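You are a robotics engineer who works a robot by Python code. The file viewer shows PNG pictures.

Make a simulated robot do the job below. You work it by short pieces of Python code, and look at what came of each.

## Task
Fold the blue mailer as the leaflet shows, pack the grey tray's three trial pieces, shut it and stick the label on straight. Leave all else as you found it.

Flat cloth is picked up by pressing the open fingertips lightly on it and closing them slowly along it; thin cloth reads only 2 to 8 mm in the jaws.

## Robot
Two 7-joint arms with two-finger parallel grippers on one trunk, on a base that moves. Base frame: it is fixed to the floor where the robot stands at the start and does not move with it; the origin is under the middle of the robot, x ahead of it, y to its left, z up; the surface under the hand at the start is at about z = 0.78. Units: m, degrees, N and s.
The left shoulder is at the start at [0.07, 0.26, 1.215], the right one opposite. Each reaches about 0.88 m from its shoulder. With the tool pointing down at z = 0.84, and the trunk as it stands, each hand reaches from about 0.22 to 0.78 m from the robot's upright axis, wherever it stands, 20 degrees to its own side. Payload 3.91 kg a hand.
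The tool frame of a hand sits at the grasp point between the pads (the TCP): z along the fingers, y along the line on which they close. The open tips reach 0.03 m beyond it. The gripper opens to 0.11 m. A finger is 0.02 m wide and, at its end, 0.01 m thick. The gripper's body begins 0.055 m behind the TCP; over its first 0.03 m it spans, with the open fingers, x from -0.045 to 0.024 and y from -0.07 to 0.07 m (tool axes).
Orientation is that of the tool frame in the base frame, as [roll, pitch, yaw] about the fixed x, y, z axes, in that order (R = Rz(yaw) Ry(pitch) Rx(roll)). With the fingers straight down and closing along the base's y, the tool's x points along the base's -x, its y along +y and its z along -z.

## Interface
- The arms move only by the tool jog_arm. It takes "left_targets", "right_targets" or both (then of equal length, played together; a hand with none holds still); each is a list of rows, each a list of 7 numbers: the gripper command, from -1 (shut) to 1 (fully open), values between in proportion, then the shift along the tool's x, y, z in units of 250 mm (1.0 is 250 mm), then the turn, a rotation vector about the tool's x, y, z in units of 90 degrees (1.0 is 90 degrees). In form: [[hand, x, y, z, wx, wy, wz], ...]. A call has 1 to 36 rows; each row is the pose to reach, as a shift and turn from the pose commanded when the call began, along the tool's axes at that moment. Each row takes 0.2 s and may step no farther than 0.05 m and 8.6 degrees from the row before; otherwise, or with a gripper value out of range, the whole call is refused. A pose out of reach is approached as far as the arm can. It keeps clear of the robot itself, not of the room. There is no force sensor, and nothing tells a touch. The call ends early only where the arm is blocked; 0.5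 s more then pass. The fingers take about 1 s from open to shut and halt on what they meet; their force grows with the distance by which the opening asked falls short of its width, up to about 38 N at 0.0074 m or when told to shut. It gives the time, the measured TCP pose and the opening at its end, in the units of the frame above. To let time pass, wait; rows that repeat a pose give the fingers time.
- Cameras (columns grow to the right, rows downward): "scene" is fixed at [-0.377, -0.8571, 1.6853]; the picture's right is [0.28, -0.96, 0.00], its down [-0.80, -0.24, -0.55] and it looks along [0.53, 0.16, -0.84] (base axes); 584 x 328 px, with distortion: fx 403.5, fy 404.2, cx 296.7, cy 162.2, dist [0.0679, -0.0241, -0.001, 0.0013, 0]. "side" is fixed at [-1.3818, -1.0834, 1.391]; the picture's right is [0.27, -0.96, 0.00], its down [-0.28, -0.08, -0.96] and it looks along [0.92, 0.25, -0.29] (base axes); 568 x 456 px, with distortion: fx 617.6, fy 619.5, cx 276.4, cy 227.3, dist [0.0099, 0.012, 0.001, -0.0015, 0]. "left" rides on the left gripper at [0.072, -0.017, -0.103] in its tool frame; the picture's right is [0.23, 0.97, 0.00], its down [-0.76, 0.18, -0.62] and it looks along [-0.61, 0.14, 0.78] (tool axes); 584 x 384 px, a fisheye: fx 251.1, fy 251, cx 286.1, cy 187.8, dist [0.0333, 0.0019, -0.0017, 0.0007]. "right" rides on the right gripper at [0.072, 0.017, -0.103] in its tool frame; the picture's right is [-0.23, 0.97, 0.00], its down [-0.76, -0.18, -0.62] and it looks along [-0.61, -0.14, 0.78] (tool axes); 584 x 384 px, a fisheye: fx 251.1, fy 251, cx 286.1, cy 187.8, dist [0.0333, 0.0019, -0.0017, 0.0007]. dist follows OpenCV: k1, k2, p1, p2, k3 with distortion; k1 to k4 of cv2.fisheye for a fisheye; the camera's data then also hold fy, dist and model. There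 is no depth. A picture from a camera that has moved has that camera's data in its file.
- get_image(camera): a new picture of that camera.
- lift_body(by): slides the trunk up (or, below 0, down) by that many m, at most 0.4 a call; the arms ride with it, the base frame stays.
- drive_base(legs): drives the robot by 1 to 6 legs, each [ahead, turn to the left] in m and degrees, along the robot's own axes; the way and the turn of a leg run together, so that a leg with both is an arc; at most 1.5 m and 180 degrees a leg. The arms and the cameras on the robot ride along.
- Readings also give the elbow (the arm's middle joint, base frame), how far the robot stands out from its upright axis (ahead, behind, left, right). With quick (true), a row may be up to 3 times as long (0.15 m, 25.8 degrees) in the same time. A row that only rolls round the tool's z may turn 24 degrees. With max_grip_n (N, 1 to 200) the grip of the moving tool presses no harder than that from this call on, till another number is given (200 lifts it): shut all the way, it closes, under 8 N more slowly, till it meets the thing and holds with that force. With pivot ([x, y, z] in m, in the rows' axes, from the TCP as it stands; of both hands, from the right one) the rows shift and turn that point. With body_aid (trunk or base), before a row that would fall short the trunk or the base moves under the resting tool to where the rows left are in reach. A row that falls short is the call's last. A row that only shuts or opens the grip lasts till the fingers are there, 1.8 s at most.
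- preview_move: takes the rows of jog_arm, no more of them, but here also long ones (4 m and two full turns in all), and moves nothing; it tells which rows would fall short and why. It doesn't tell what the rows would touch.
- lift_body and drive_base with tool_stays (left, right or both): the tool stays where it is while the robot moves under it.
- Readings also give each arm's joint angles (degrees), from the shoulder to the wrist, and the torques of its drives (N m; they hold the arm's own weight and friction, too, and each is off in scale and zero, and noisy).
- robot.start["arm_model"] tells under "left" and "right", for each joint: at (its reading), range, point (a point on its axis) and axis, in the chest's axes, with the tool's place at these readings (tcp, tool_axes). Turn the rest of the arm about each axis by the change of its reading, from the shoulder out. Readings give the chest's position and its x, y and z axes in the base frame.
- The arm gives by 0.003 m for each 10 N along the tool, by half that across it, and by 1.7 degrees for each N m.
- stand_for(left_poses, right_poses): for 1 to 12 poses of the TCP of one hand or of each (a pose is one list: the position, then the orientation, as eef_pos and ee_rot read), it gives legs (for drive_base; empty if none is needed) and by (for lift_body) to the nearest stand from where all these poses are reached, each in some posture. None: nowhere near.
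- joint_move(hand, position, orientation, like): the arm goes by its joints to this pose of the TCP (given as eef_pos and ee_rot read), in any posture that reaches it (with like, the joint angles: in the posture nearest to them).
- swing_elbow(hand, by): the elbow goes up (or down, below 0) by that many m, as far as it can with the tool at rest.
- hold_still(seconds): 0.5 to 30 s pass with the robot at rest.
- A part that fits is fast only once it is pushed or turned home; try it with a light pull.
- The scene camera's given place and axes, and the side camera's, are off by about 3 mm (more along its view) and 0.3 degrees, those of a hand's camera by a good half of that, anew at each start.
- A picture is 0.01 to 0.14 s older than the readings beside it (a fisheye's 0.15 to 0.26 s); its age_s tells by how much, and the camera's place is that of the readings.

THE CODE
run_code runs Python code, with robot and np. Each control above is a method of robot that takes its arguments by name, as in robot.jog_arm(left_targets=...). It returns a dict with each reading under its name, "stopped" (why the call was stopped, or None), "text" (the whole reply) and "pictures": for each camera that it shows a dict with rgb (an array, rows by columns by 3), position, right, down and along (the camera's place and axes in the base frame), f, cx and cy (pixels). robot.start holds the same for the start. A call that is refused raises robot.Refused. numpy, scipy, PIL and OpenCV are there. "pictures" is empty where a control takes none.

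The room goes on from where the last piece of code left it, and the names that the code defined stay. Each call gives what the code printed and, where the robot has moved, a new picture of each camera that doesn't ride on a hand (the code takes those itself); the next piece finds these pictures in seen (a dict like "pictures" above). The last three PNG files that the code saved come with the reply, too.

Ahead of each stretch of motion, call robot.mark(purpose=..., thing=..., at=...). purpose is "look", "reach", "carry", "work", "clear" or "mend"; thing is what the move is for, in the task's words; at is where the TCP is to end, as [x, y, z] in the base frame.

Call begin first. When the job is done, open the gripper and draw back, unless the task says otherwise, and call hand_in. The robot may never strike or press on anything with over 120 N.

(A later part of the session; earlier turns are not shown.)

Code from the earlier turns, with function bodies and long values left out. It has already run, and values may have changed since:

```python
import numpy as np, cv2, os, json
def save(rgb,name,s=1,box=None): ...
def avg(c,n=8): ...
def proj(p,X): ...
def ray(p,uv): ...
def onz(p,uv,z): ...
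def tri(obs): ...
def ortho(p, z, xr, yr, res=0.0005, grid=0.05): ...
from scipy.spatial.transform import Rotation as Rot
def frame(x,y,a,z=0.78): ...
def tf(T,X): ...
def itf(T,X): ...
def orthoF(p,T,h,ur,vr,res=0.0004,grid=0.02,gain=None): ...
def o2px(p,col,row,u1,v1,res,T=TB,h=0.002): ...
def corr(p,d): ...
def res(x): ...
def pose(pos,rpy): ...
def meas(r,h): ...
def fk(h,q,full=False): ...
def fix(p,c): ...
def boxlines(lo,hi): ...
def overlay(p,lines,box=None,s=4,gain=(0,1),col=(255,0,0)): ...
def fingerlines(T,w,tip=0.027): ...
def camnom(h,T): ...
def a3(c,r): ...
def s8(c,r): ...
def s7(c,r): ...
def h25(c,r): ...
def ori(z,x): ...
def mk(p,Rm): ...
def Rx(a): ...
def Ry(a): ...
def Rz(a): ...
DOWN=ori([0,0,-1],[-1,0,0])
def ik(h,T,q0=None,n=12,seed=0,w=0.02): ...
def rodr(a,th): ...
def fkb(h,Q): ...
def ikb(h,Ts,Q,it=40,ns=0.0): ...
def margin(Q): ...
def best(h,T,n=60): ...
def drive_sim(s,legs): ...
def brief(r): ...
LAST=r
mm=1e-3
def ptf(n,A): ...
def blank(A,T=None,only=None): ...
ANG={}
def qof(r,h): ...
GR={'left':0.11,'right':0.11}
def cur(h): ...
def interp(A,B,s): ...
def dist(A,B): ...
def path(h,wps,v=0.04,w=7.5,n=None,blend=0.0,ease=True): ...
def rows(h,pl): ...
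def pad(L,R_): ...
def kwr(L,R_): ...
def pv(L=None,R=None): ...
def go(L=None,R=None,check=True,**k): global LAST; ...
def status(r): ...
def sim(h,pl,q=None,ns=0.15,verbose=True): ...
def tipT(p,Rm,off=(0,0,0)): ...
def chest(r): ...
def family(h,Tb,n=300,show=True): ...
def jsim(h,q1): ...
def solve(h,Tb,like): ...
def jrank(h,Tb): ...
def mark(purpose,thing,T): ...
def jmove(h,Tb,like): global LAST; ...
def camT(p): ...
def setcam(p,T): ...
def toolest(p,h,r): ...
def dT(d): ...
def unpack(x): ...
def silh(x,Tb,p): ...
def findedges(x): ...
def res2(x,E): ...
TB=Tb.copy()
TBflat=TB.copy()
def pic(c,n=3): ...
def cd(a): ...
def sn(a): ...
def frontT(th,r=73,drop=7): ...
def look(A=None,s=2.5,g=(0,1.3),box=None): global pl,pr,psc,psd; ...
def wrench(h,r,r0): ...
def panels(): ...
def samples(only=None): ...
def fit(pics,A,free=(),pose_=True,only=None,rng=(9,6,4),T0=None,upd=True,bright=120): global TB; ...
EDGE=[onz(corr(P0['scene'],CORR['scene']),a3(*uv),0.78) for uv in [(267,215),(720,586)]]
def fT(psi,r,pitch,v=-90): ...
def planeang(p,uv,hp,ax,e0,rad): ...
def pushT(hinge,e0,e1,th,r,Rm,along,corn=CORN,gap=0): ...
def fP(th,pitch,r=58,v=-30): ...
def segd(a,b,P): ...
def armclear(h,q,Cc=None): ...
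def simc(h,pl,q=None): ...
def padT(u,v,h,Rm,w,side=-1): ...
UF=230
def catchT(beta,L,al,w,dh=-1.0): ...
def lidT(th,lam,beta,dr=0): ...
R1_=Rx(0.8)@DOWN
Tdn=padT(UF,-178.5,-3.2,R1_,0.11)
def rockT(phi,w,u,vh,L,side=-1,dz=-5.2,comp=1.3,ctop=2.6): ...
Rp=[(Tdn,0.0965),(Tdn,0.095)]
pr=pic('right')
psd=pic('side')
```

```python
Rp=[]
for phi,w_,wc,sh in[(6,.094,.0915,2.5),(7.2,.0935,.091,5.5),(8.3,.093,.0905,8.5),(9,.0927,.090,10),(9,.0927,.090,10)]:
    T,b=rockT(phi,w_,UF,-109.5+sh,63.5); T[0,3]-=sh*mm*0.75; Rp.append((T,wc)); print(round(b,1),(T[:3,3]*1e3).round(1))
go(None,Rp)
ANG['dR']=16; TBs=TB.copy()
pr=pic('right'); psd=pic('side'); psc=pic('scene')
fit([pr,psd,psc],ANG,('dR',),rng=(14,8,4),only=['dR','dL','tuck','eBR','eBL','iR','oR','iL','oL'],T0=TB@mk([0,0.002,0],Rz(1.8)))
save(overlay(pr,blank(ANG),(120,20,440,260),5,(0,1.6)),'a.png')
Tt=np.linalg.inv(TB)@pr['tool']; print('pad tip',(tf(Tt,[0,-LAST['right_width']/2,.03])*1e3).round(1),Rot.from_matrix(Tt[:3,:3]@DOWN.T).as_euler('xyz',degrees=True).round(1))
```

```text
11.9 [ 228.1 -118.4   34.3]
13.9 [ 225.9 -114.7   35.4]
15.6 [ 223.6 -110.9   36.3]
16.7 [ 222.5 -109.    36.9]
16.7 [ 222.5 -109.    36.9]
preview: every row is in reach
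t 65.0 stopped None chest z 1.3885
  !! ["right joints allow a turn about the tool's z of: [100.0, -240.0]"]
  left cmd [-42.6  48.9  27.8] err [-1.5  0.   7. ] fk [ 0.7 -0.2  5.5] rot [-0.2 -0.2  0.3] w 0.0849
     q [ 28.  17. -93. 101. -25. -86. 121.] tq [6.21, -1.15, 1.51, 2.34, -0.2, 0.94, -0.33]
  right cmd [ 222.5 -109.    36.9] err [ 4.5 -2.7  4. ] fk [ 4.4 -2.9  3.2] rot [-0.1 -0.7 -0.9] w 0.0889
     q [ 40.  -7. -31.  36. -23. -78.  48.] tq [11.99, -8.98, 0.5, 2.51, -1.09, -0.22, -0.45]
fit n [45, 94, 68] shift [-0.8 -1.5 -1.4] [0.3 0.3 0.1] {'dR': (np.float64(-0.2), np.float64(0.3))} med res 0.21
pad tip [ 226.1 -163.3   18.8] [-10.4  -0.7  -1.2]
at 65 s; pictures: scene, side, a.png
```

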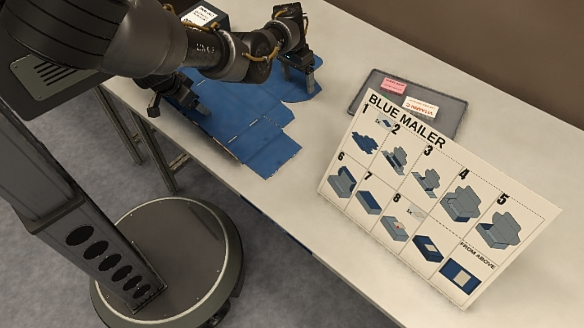

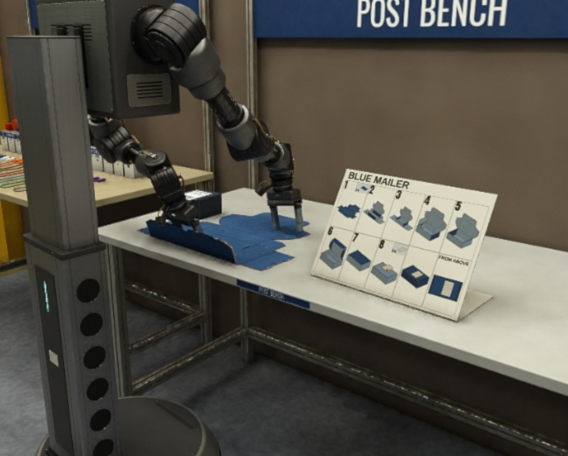

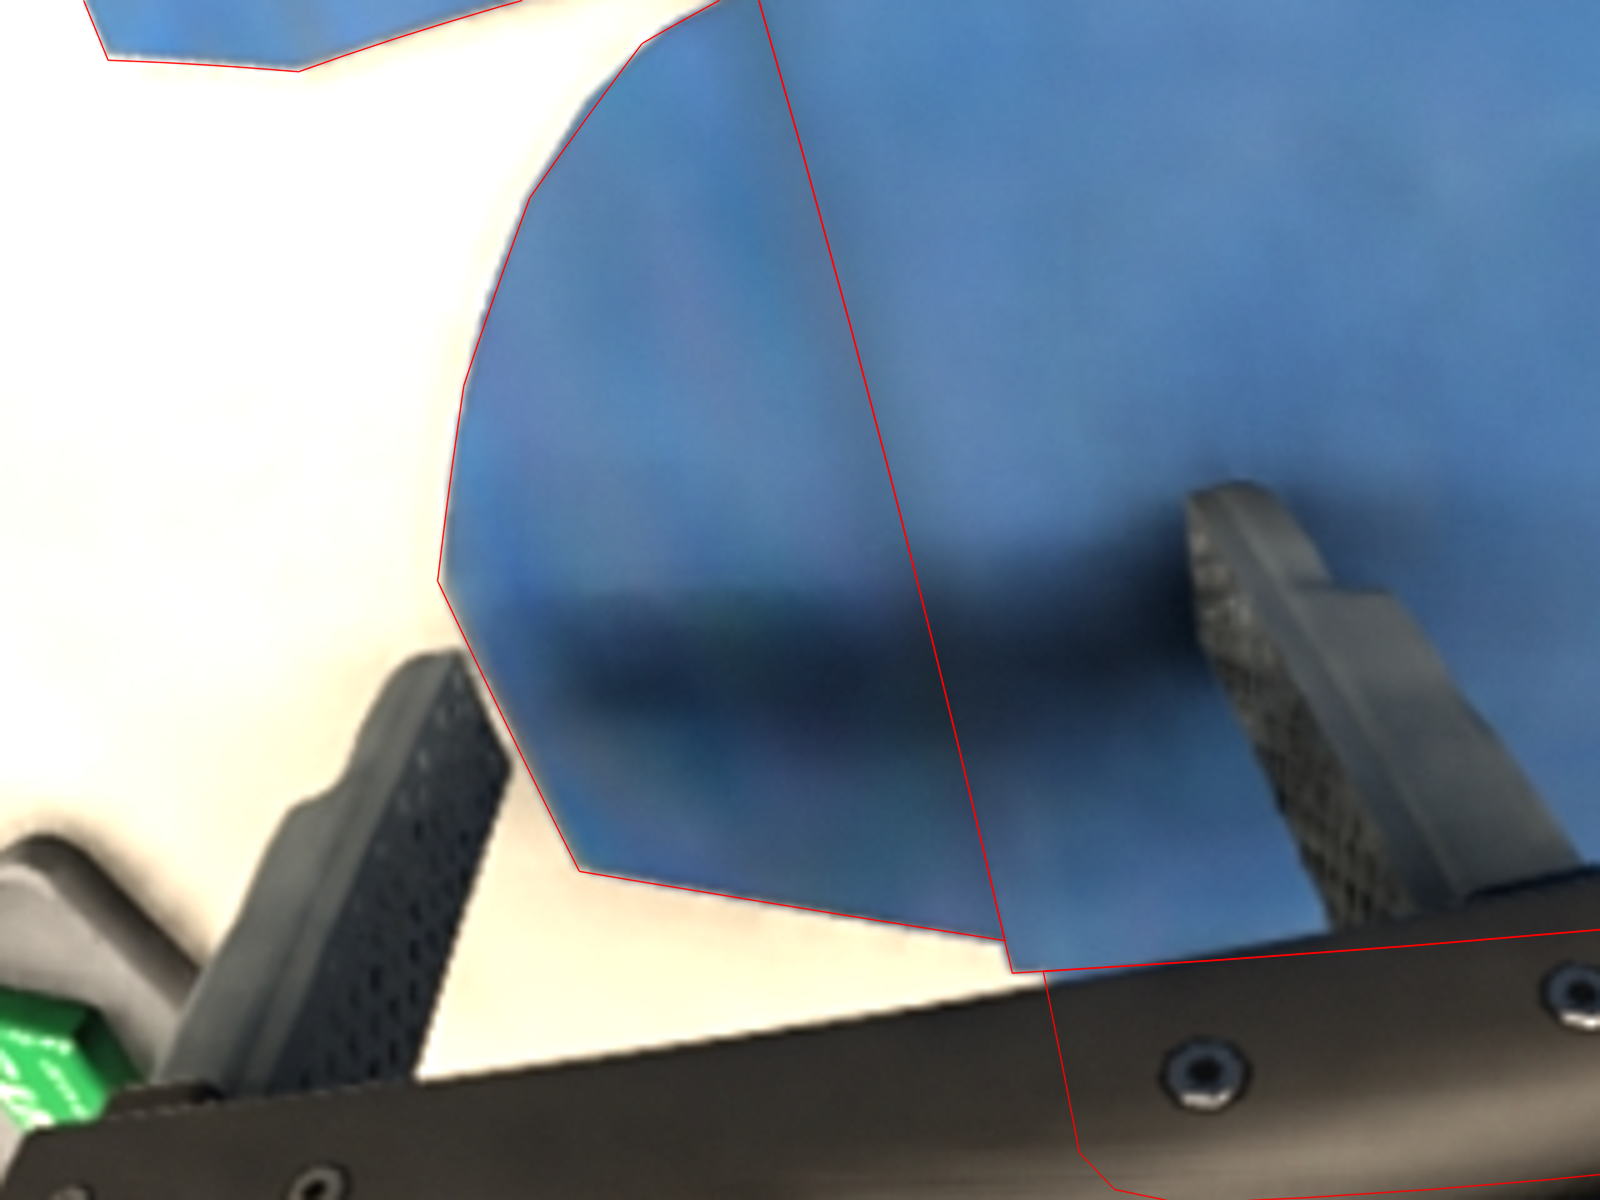

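```python
ANG['dR']=0
Tm=np.linalg.inv(TB)@toolest(pr,'right',LAST)
RC=Rx(2.5)@DOWN
Rp=path('right',[(mk(Tm[:3,3]+[0,-0.001,0.003],Tm[:3,:3]),0.093,0.006),(padT(UF,-180,10,Rx(0)@DOWN,0.11),0.11,0.008),(padT(UF,-179,-1.0,RC,0.11),0.11,0.004)],blend=0.5)
Rp+=[(padT(UF+0.6*max(0,v+175),v,-1.0,RC,0.11),0.11) for v in(-177,-174,-170.5,-167,-164,-163)]
mark('mend','blue mailer (back wall, by the lid flap)',Rp[-1][0]); TBs=TB.copy()
go(None,Rp)
pr=pic('right'); psd=pic('side'); psc=pic('scene')
fit([pr,psd,psc],ANG,(),rng=(14,8,4),only=['dR','dL','tuck','eBR','eBL','iR','oR','iL','oL'],T0=TB@mk([0.002,0.002,0],Rz(1.8)))
save(overlay(pr,blank(ANG),(120,20,440,260),5,(0,1.6)),'a.png')
def padnow():
    Tt=np.linalg.inv(TB)@pr['tool']; print('pad tip',(tf(Tt,[0,-LAST['right_width']/2,.03])*1e3).round(1),Rot.from_matrix(Tt[:3,:3]@DOWN.T).as_euler('xyz',degrees=True).round(1),'cmd',(tf(cur('right'),[0,-GR['right']/2,.03])*1e3).round(1))
padnow()
```

```text
preview: every row is in reach
t 67.8 stopped None chest z 1.3884
  !! ["right joints allow a turn about the tool's z of: [100.0, -230.0]"]
  left cmd [-41.5  48.8  27.8] err [ 1.2 -0.3  7.5] fk [ 1.2 -0.7  5.3] rot [-0.2 -0.3  0.4] w 0.085
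     q [ 28.  17. -93. 101. -25. -86. 121.] tq [5.79, -0.93, 0.19, 2.57, -0.28, 1.33, -0.3]
  right cmd [ 237.2 -109.4   31.4] err [-0.  -3.4  1.2] fk [ 0.  -3.1 -0.3] rot [-0.9 -0.1  0. ] w 0.1095
     q [ 41.  -7. -19.  31. -27. -70.  41.] tq [19.5, -9.36, 2.26, 5.73, -0.45, 0.98, -0.08]
fit n [49, 87, 51] shift [ 0.9  0.2 -0.5] [0.2 0.2 0.1] {} med res 0.29
pad tip [ 2.300e+02 -1.746e+02 -2.000e-01] [ 1.6 -0.  -1.4] cmd [ 230.5 -170.6   -1. ]
at 68 s; pictures: scene, side, a.png
```

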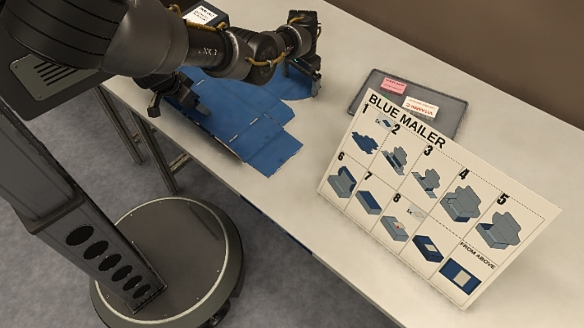

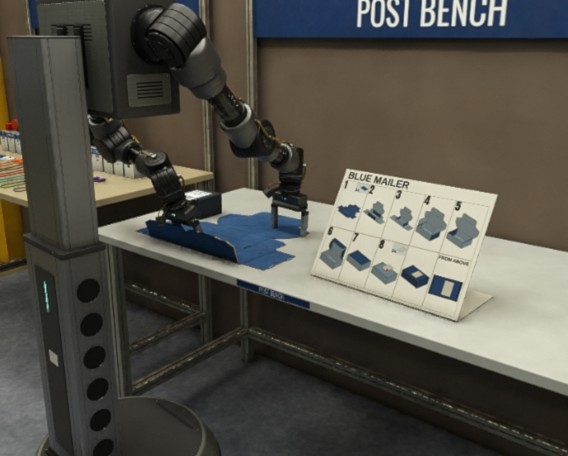

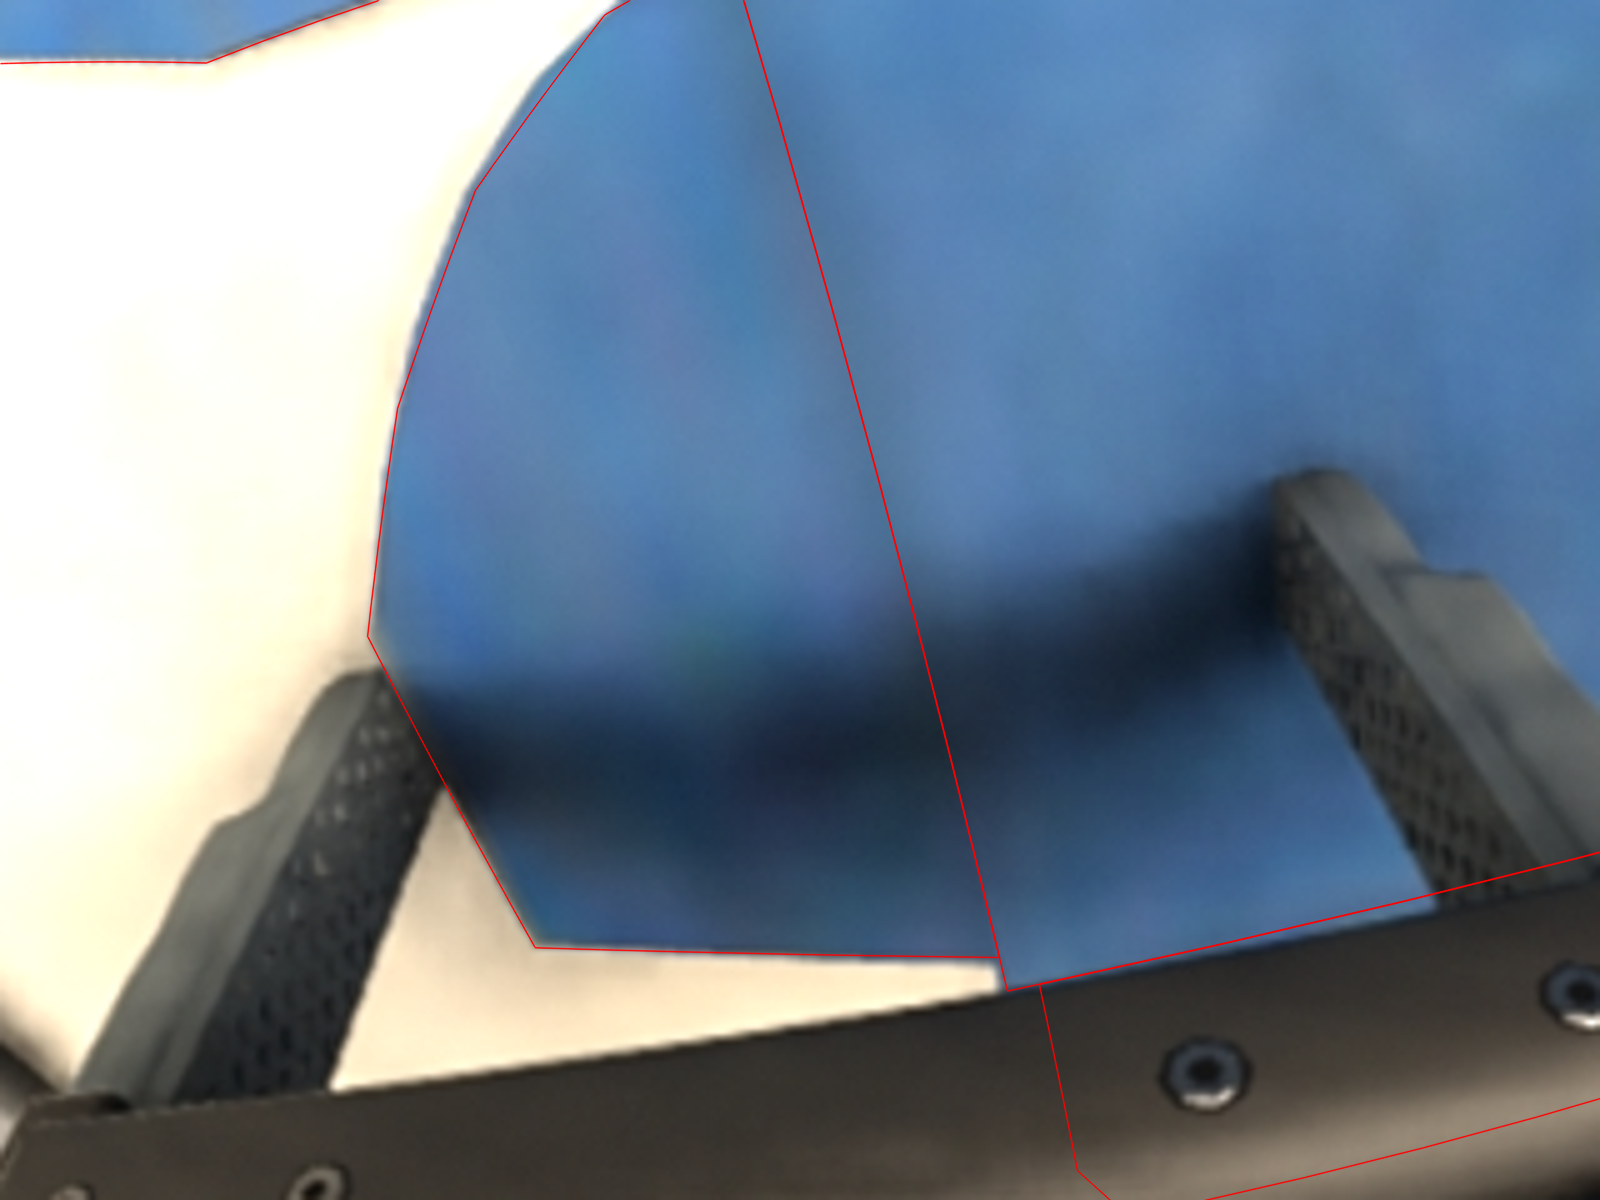

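```python
def catchT(beta,L,al,w,dh=-1.0,yaw=0,u=None): return padT(UF if u is None else u,-109.5-L*cd(beta),1.5+L*sn(beta)+dh,Rz(yaw)@Rx(al)@DOWN,w)
UF=230.5
Rp=[(catchT(b,L,a,0.11,dh,-1.3),0.11) for b,L,a,dh in[(1,61,2.5,-2.2),(3,60.8,3,-1.8),(6,60.6,4.5,-1.7),(10,60.3,7,-1.8),(14,60,10,-1.9),(18,59.7,13,-2),(21,59.5,15,-2.1)]]
mark('work','blue mailer (back wall, by the lid flap)',Rp[-1][0])
go(None,Rp)
ANG['dR']=19
pr=pic('right'); psd=pic('side'); save(overlay(pr,blank(ANG),(120,20,440,260),5,(0,1.6)),'a.png'); save(overlay(psd,[],(250,190,330,260),10,(0,1.2)),'b.png'); padnow()
```

```text
preview: every row is in reach
t 70.0 stopped None chest z 1.3895
  !! ["right joints allow a turn about the tool's z of: [100.0, -330.0]"]
  left cmd [-43.3  47.5  27.8] err [ 1.3 -0.1  7.5] fk [1.1 0.5 6.7] rot [-0.2 -0.3  0.5] w 0.0849
     q [ 28.  17. -93. 101. -25. -86. 121.] tq [5.55, 0.01, 0.3, 2.68, -0.43, 1.1, -0.37]
  right cmd [ 231.5 -119.7   63.9] err [ 0.4 -1.6  0.5] fk [-0.2 -0.2  1.2] rot [ 0.1  0.1 -0. ] w 0.1095
     q [ 38.  -6.  -0.  40. -43. -74.  42.] tq [21.08, -2.63, 1.04, 5.67, 0.12, -0.03, -0.14]
pad tip [ 230.5 -165.1   21.3] [15.1  0.  -1.3] cmd [ 230.5 -165.    20.7]
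at 70 s; pictures: scene, side, a.png, b.png
```

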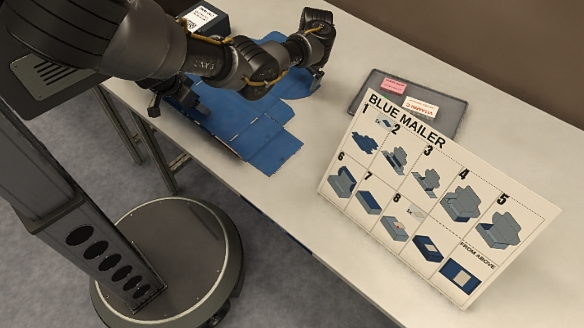

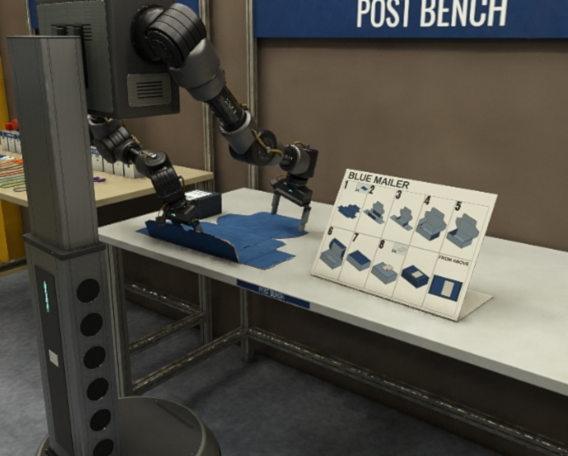

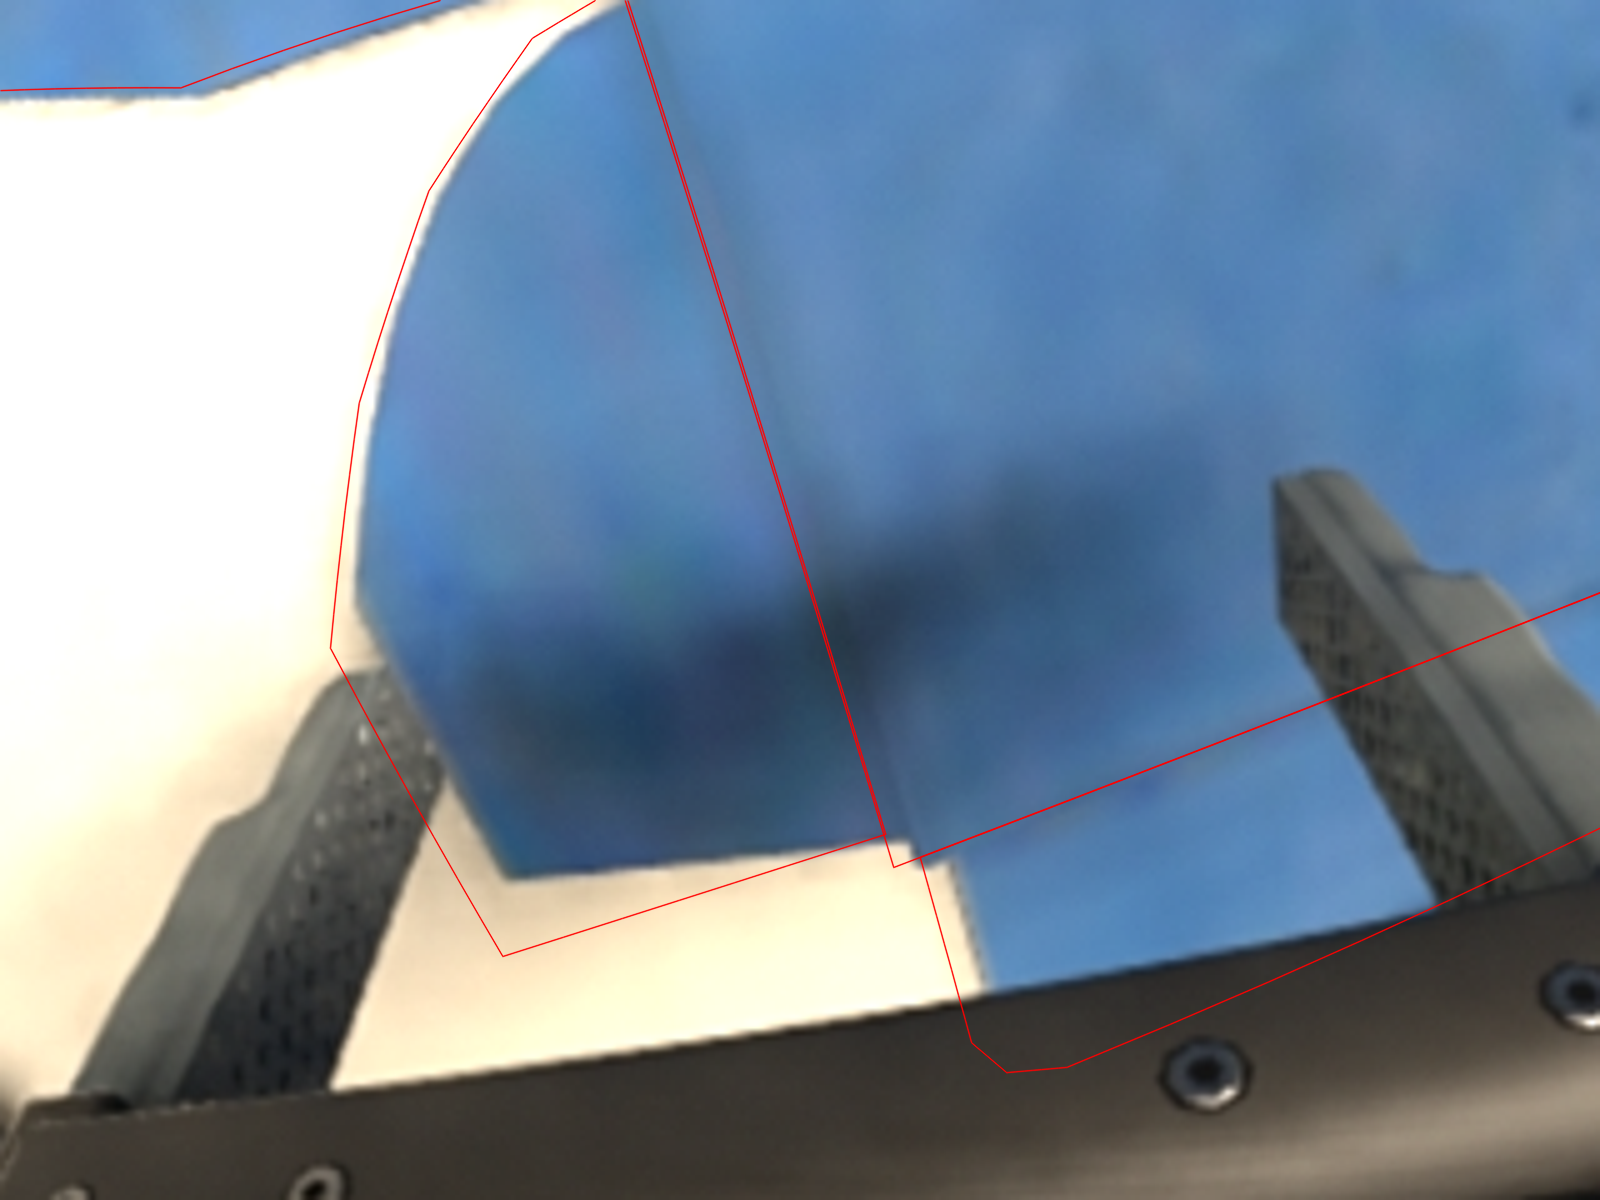

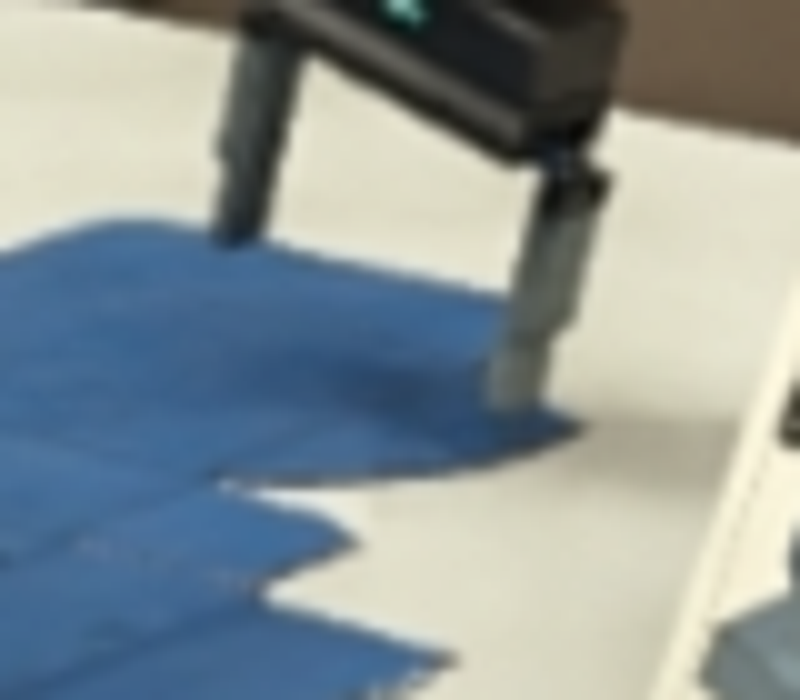

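```python
ANG['dR']=0; psc=pic('scene')
fit([pr,psd,psc],ANG,(),rng=(10,6,4),only=['dR','dL','tuck','eBR','eBL','iR','oR','iL','oL'],T0=TB@mk([0.001,0.001,0],Rz(0.7)))
print('box rel. start',(itf(TBflat,TB[:3,3])*1e3).round(1),np.degrees(np.arctan2(*(TBflat[:3,:3].T@TB[:3,0])[1::-1])).round(1),'table edge',itf(TB,EDGE).round(3).tolist())
UF=230
RP=Rz(-90)@DOWN; VP=45
c=cur('left')
Lp=path('left',[(mk(c[:3,3]+[-0.002,0,0.012],c[:3,:3]),None,0.012),(tipT([-45,48,95],Rz(-15)@Ry(-20)@DOWN),0.07,0.03),(tipT([-78,VP,98],Rz(-70)@Ry(-6)@DOWN),0.06),(tipT([-86,VP,70],RP),0.06),(tipT([-86,VP,14],RP),0.06,0.02)],blend=0.8)
Rp=path('right',[(padT(UF,-186,26,Rx(25)@DOWN,0.075),0.075)],n=len(Lp))
print(len(Lp)); sim('left',Lp); simc('right',Rp)
mark('reach','blue mailer (front wall, to tip and hold it)',Lp[-1][0])
go(Lp,Rp); look()
```

```text
fit n [62, 93, 65] shift [-1.  -0.9  0.2] [0.2 0.2 0.1] {} med res 0.23
box rel. start [4.2 3.5 0. ] 5.9 table edge [[-0.153, 0.399, 0.0], [-0.159, -0.257, 0.0]]
18
left end q [ -6.   4. -44. 104. -12. -97. -28.] min margin 8 max err 0.0 elbow [-0.27  0.29  0.23]
right end q [ 44.   1.   6.  26. -56. -65.  42.] min margin 18 max err 0.0 elbow [-0.03 -0.27  0.36]
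   leaflet clearance [134, 128, 123, 119, 114, 109, 105, 101, 97, 93, 89, 85, 82, 78, 75, 71, 68, 66]
preview: left hand would fall short: row 11, 12, 13, 14, 15, 16 (row 11: the arm would meet the robot's body; short by 0.003 m and 7.0 degrees; another posture of the arm reaches the last pose; with body_aid the robot looks for a place from which the rows are in reach)
Traceback (most recent call last):
  File "code45", line 12, in <module>
    go(Lp,Rp); look()
    ~~^^^^^^^
  File "code12", line 82, in go
    if check and not pv(L,R): raise RuntimeError('not in reach')
                              ^^^^^^^^^^^^^^^^^^^^^^^^^^^^^^^^^^
RuntimeError: not in reach
at 70 s; pictures: scene, side
```

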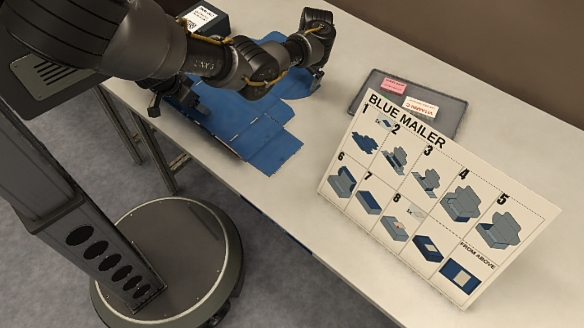

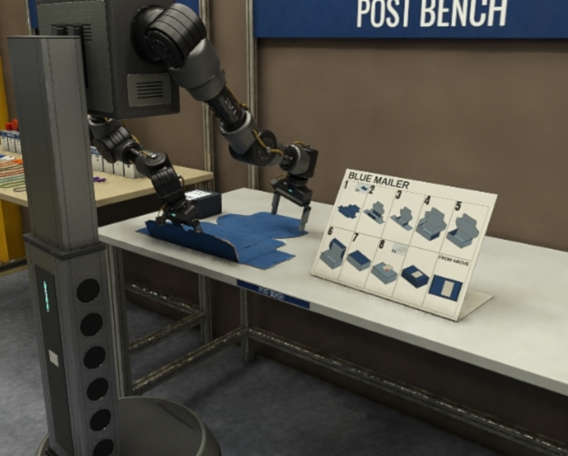

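```python
for lean,lt in((10,18),(15,25),(18,30)):
    RP=Rx(-lean)@Rz(-90)@DOWN
    Lp=path('left',[(mk(c[:3,3]+[-0.002,0,0.012],c[:3,:3]),None,0.012),(tipT([-45,48,100],Rx(-lt*.6)@Rz(-15)@Ry(-20)@DOWN),0.07,0.03),(tipT([-78,VP,100],Rx(-lt)@Rz(-72)@Ry(-4)@DOWN),0.06),(tipT([-86,VP,66],Rx(-(lt+lean)/2)@Rz(-90)@DOWN),0.06),(tipT([-86,VP,14],RP),0.06,0.02)],blend=0.8)
    print(lean,len(Lp)); sim('left',Lp)
    if pv(Lp,None): break
```

```text
10 18
left end q [-14.   1. -36. 107.   9. -88. -58.] min margin 2 max err 0.0 elbow [-0.33  0.28  0.24]
preview: every row is in reach
at 70 s; pictures: scene, side
```

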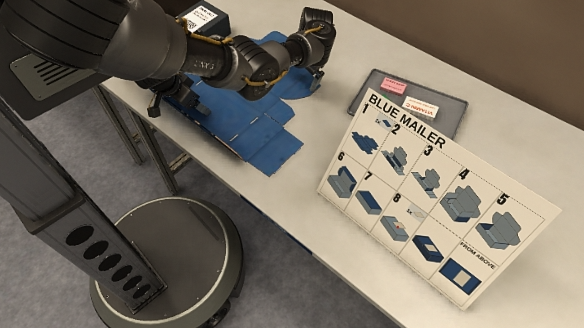

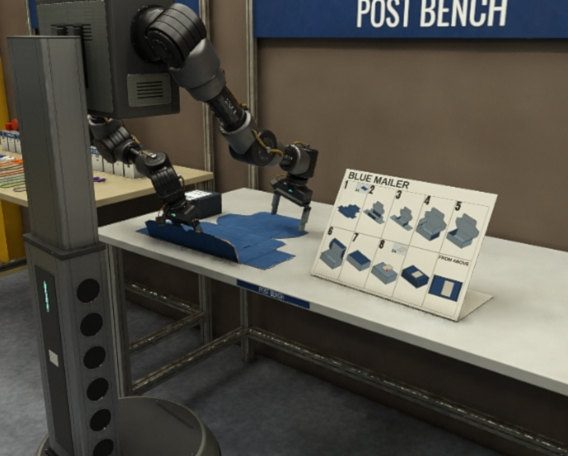

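```python
Rp=path('right',[(padT(UF,-186,26,Rx(25)@DOWN,0.075),0.075)],n=len(Lp))
mark('reach','blue mailer (front wall, to tip and hold it)',Lp[-1][0])
go(Lp,Rp); look()
```

```text
preview: every row is in reach
t 76.2 stopped None chest z 1.3898
  !! ["left joints allow a turn about the tool's z of: [180.0, -280.0]", "right joints allow a turn about the tool's z of: [260.0, -230.0]"]
  left cmd [-86.   50.2  43.5] err [0.7 1.1 1. ] fk [1.  0.2 0.5] rot [-0.1  0.  -0. ] w 0.06
     q [-14.   1. -37. 107.  14. -88. -62.] tq [2.05, -4.23, -1.0, 7.45, -0.15, -0.02, 0.02]
  right cmd [ 230.  -164.7   69. ] err [-0.5 -0.5  1.5] fk [ 0.7 -0.1  1.3] rot [-0.2 -0.1 -0.1] w 0.0743
     q [ 41.  -2.  12.  32. -53. -71.  37.] tq [21.25, -0.54, 1.3, 5.33, -0.27, 0.07, -0.16]
at 76 s; pictures: scene, side, a.png, b.png, c.png
```

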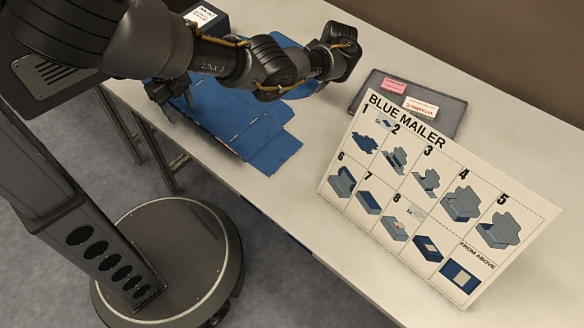

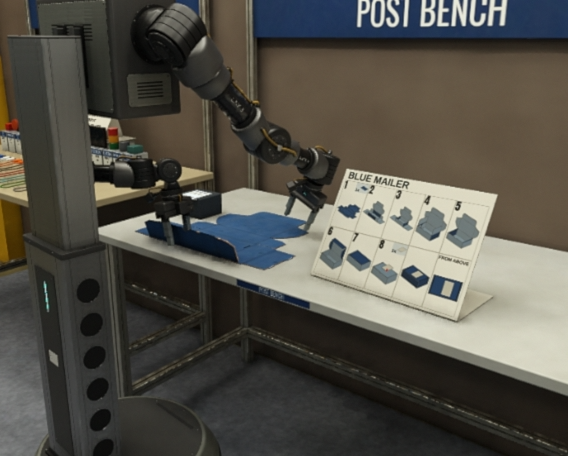

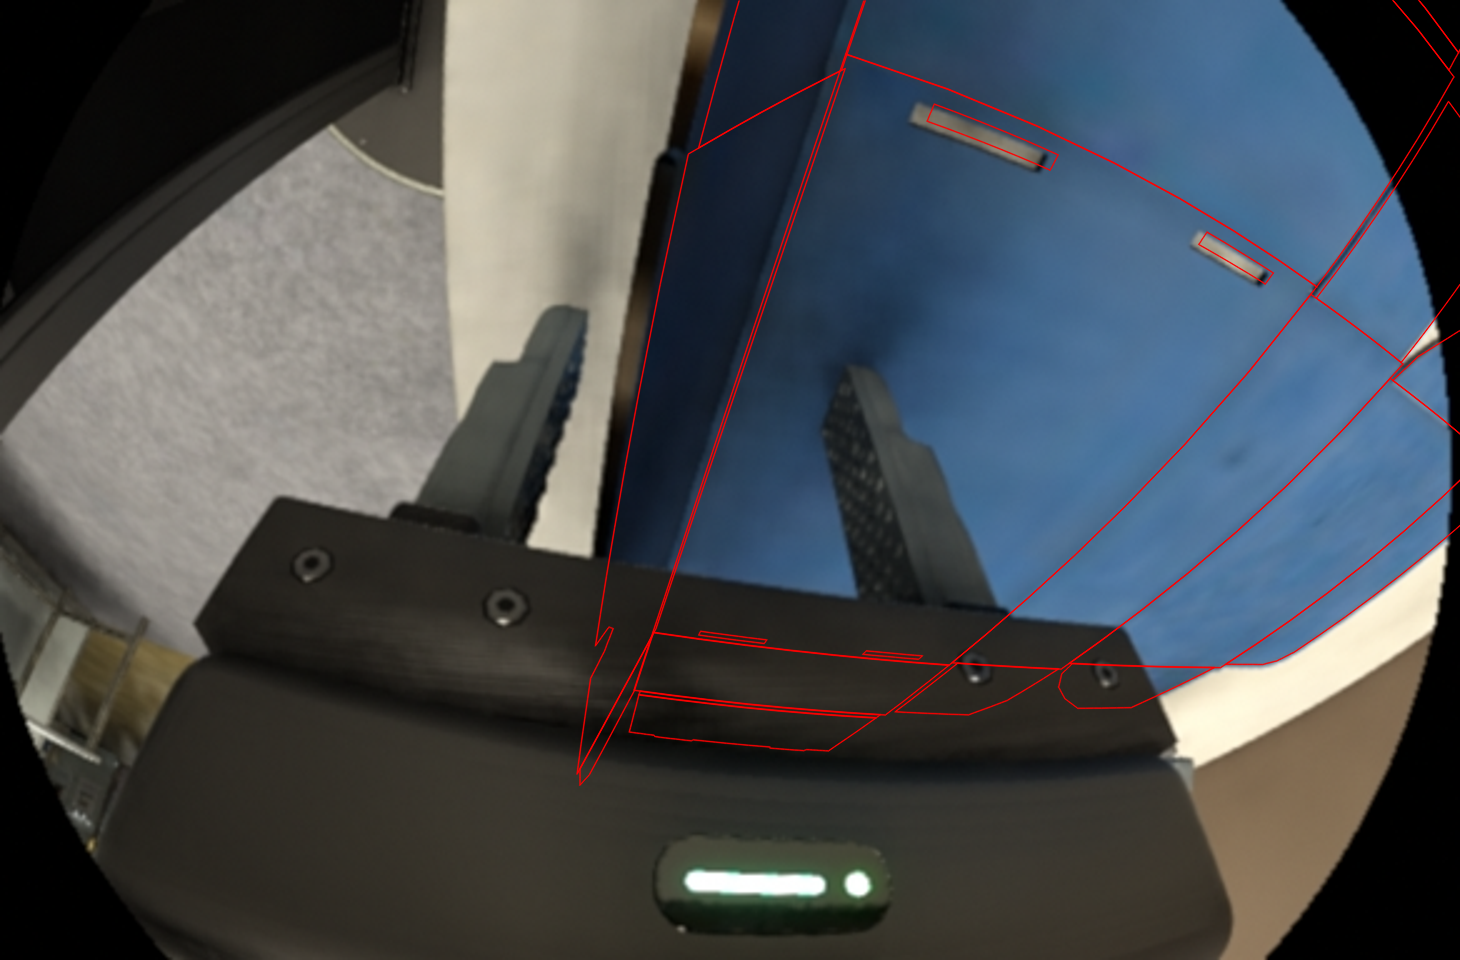

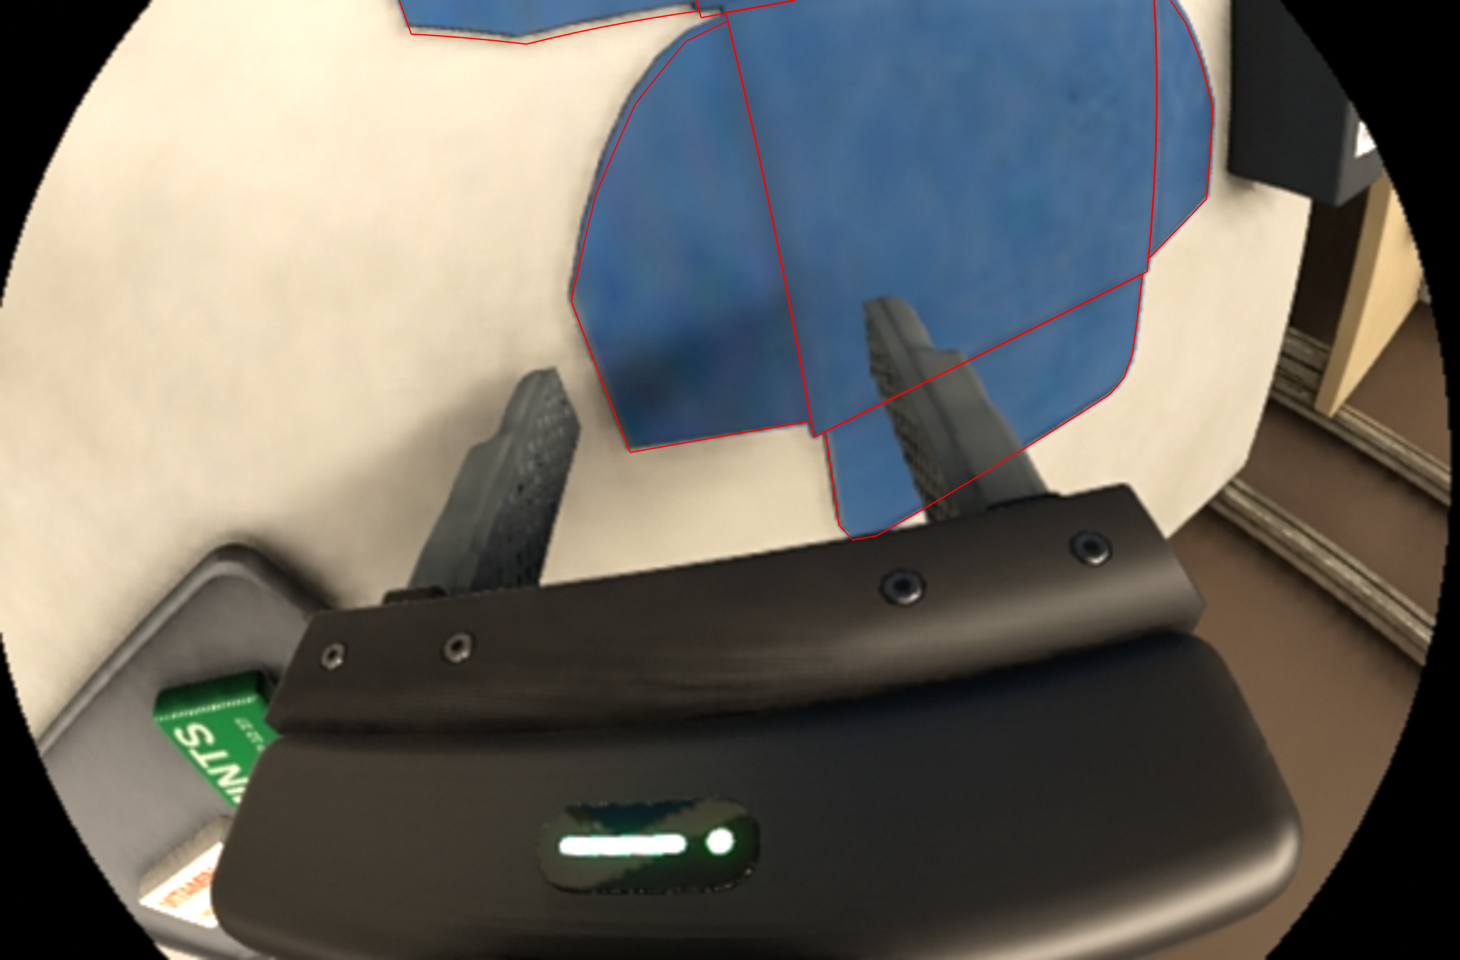

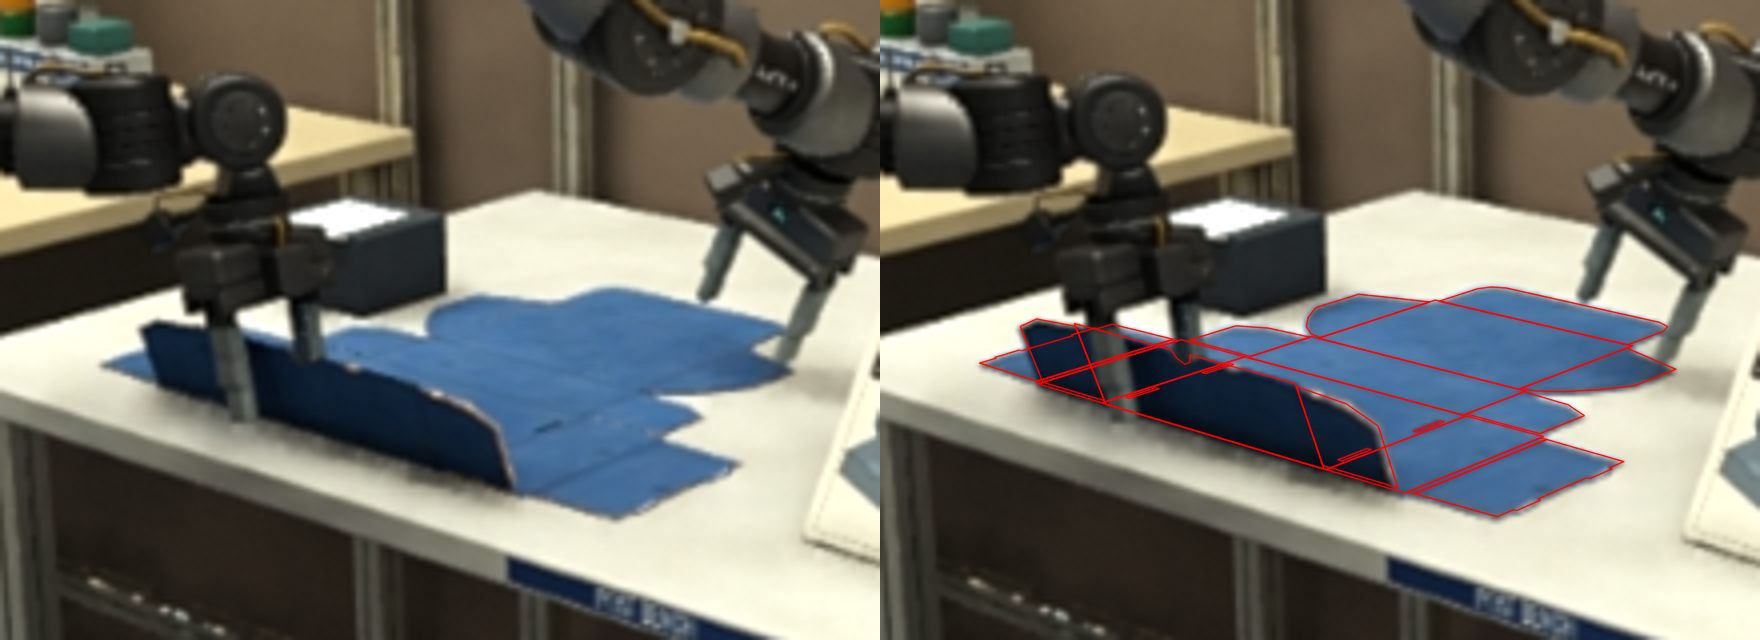

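```python
import time, inspect
print(ANG); print(TB)
look(ANG)
```

```text
{'F': np.float64(69.95142730999837), 'eFL': 0, 'eFR': 0, 'dR': 0, 'dL': 0, 'tuck': 0}
[[ 0.91366611  0.40646554  0.          0.30146413]
 [-0.40646554  0.91366611  0.         -0.41622173]
 [ 0.          0.          1.          0.78      ]
 [ 0.          0.          0.          1.        ]]
at 76 s; pictures: a.png, b.png, c.png
```

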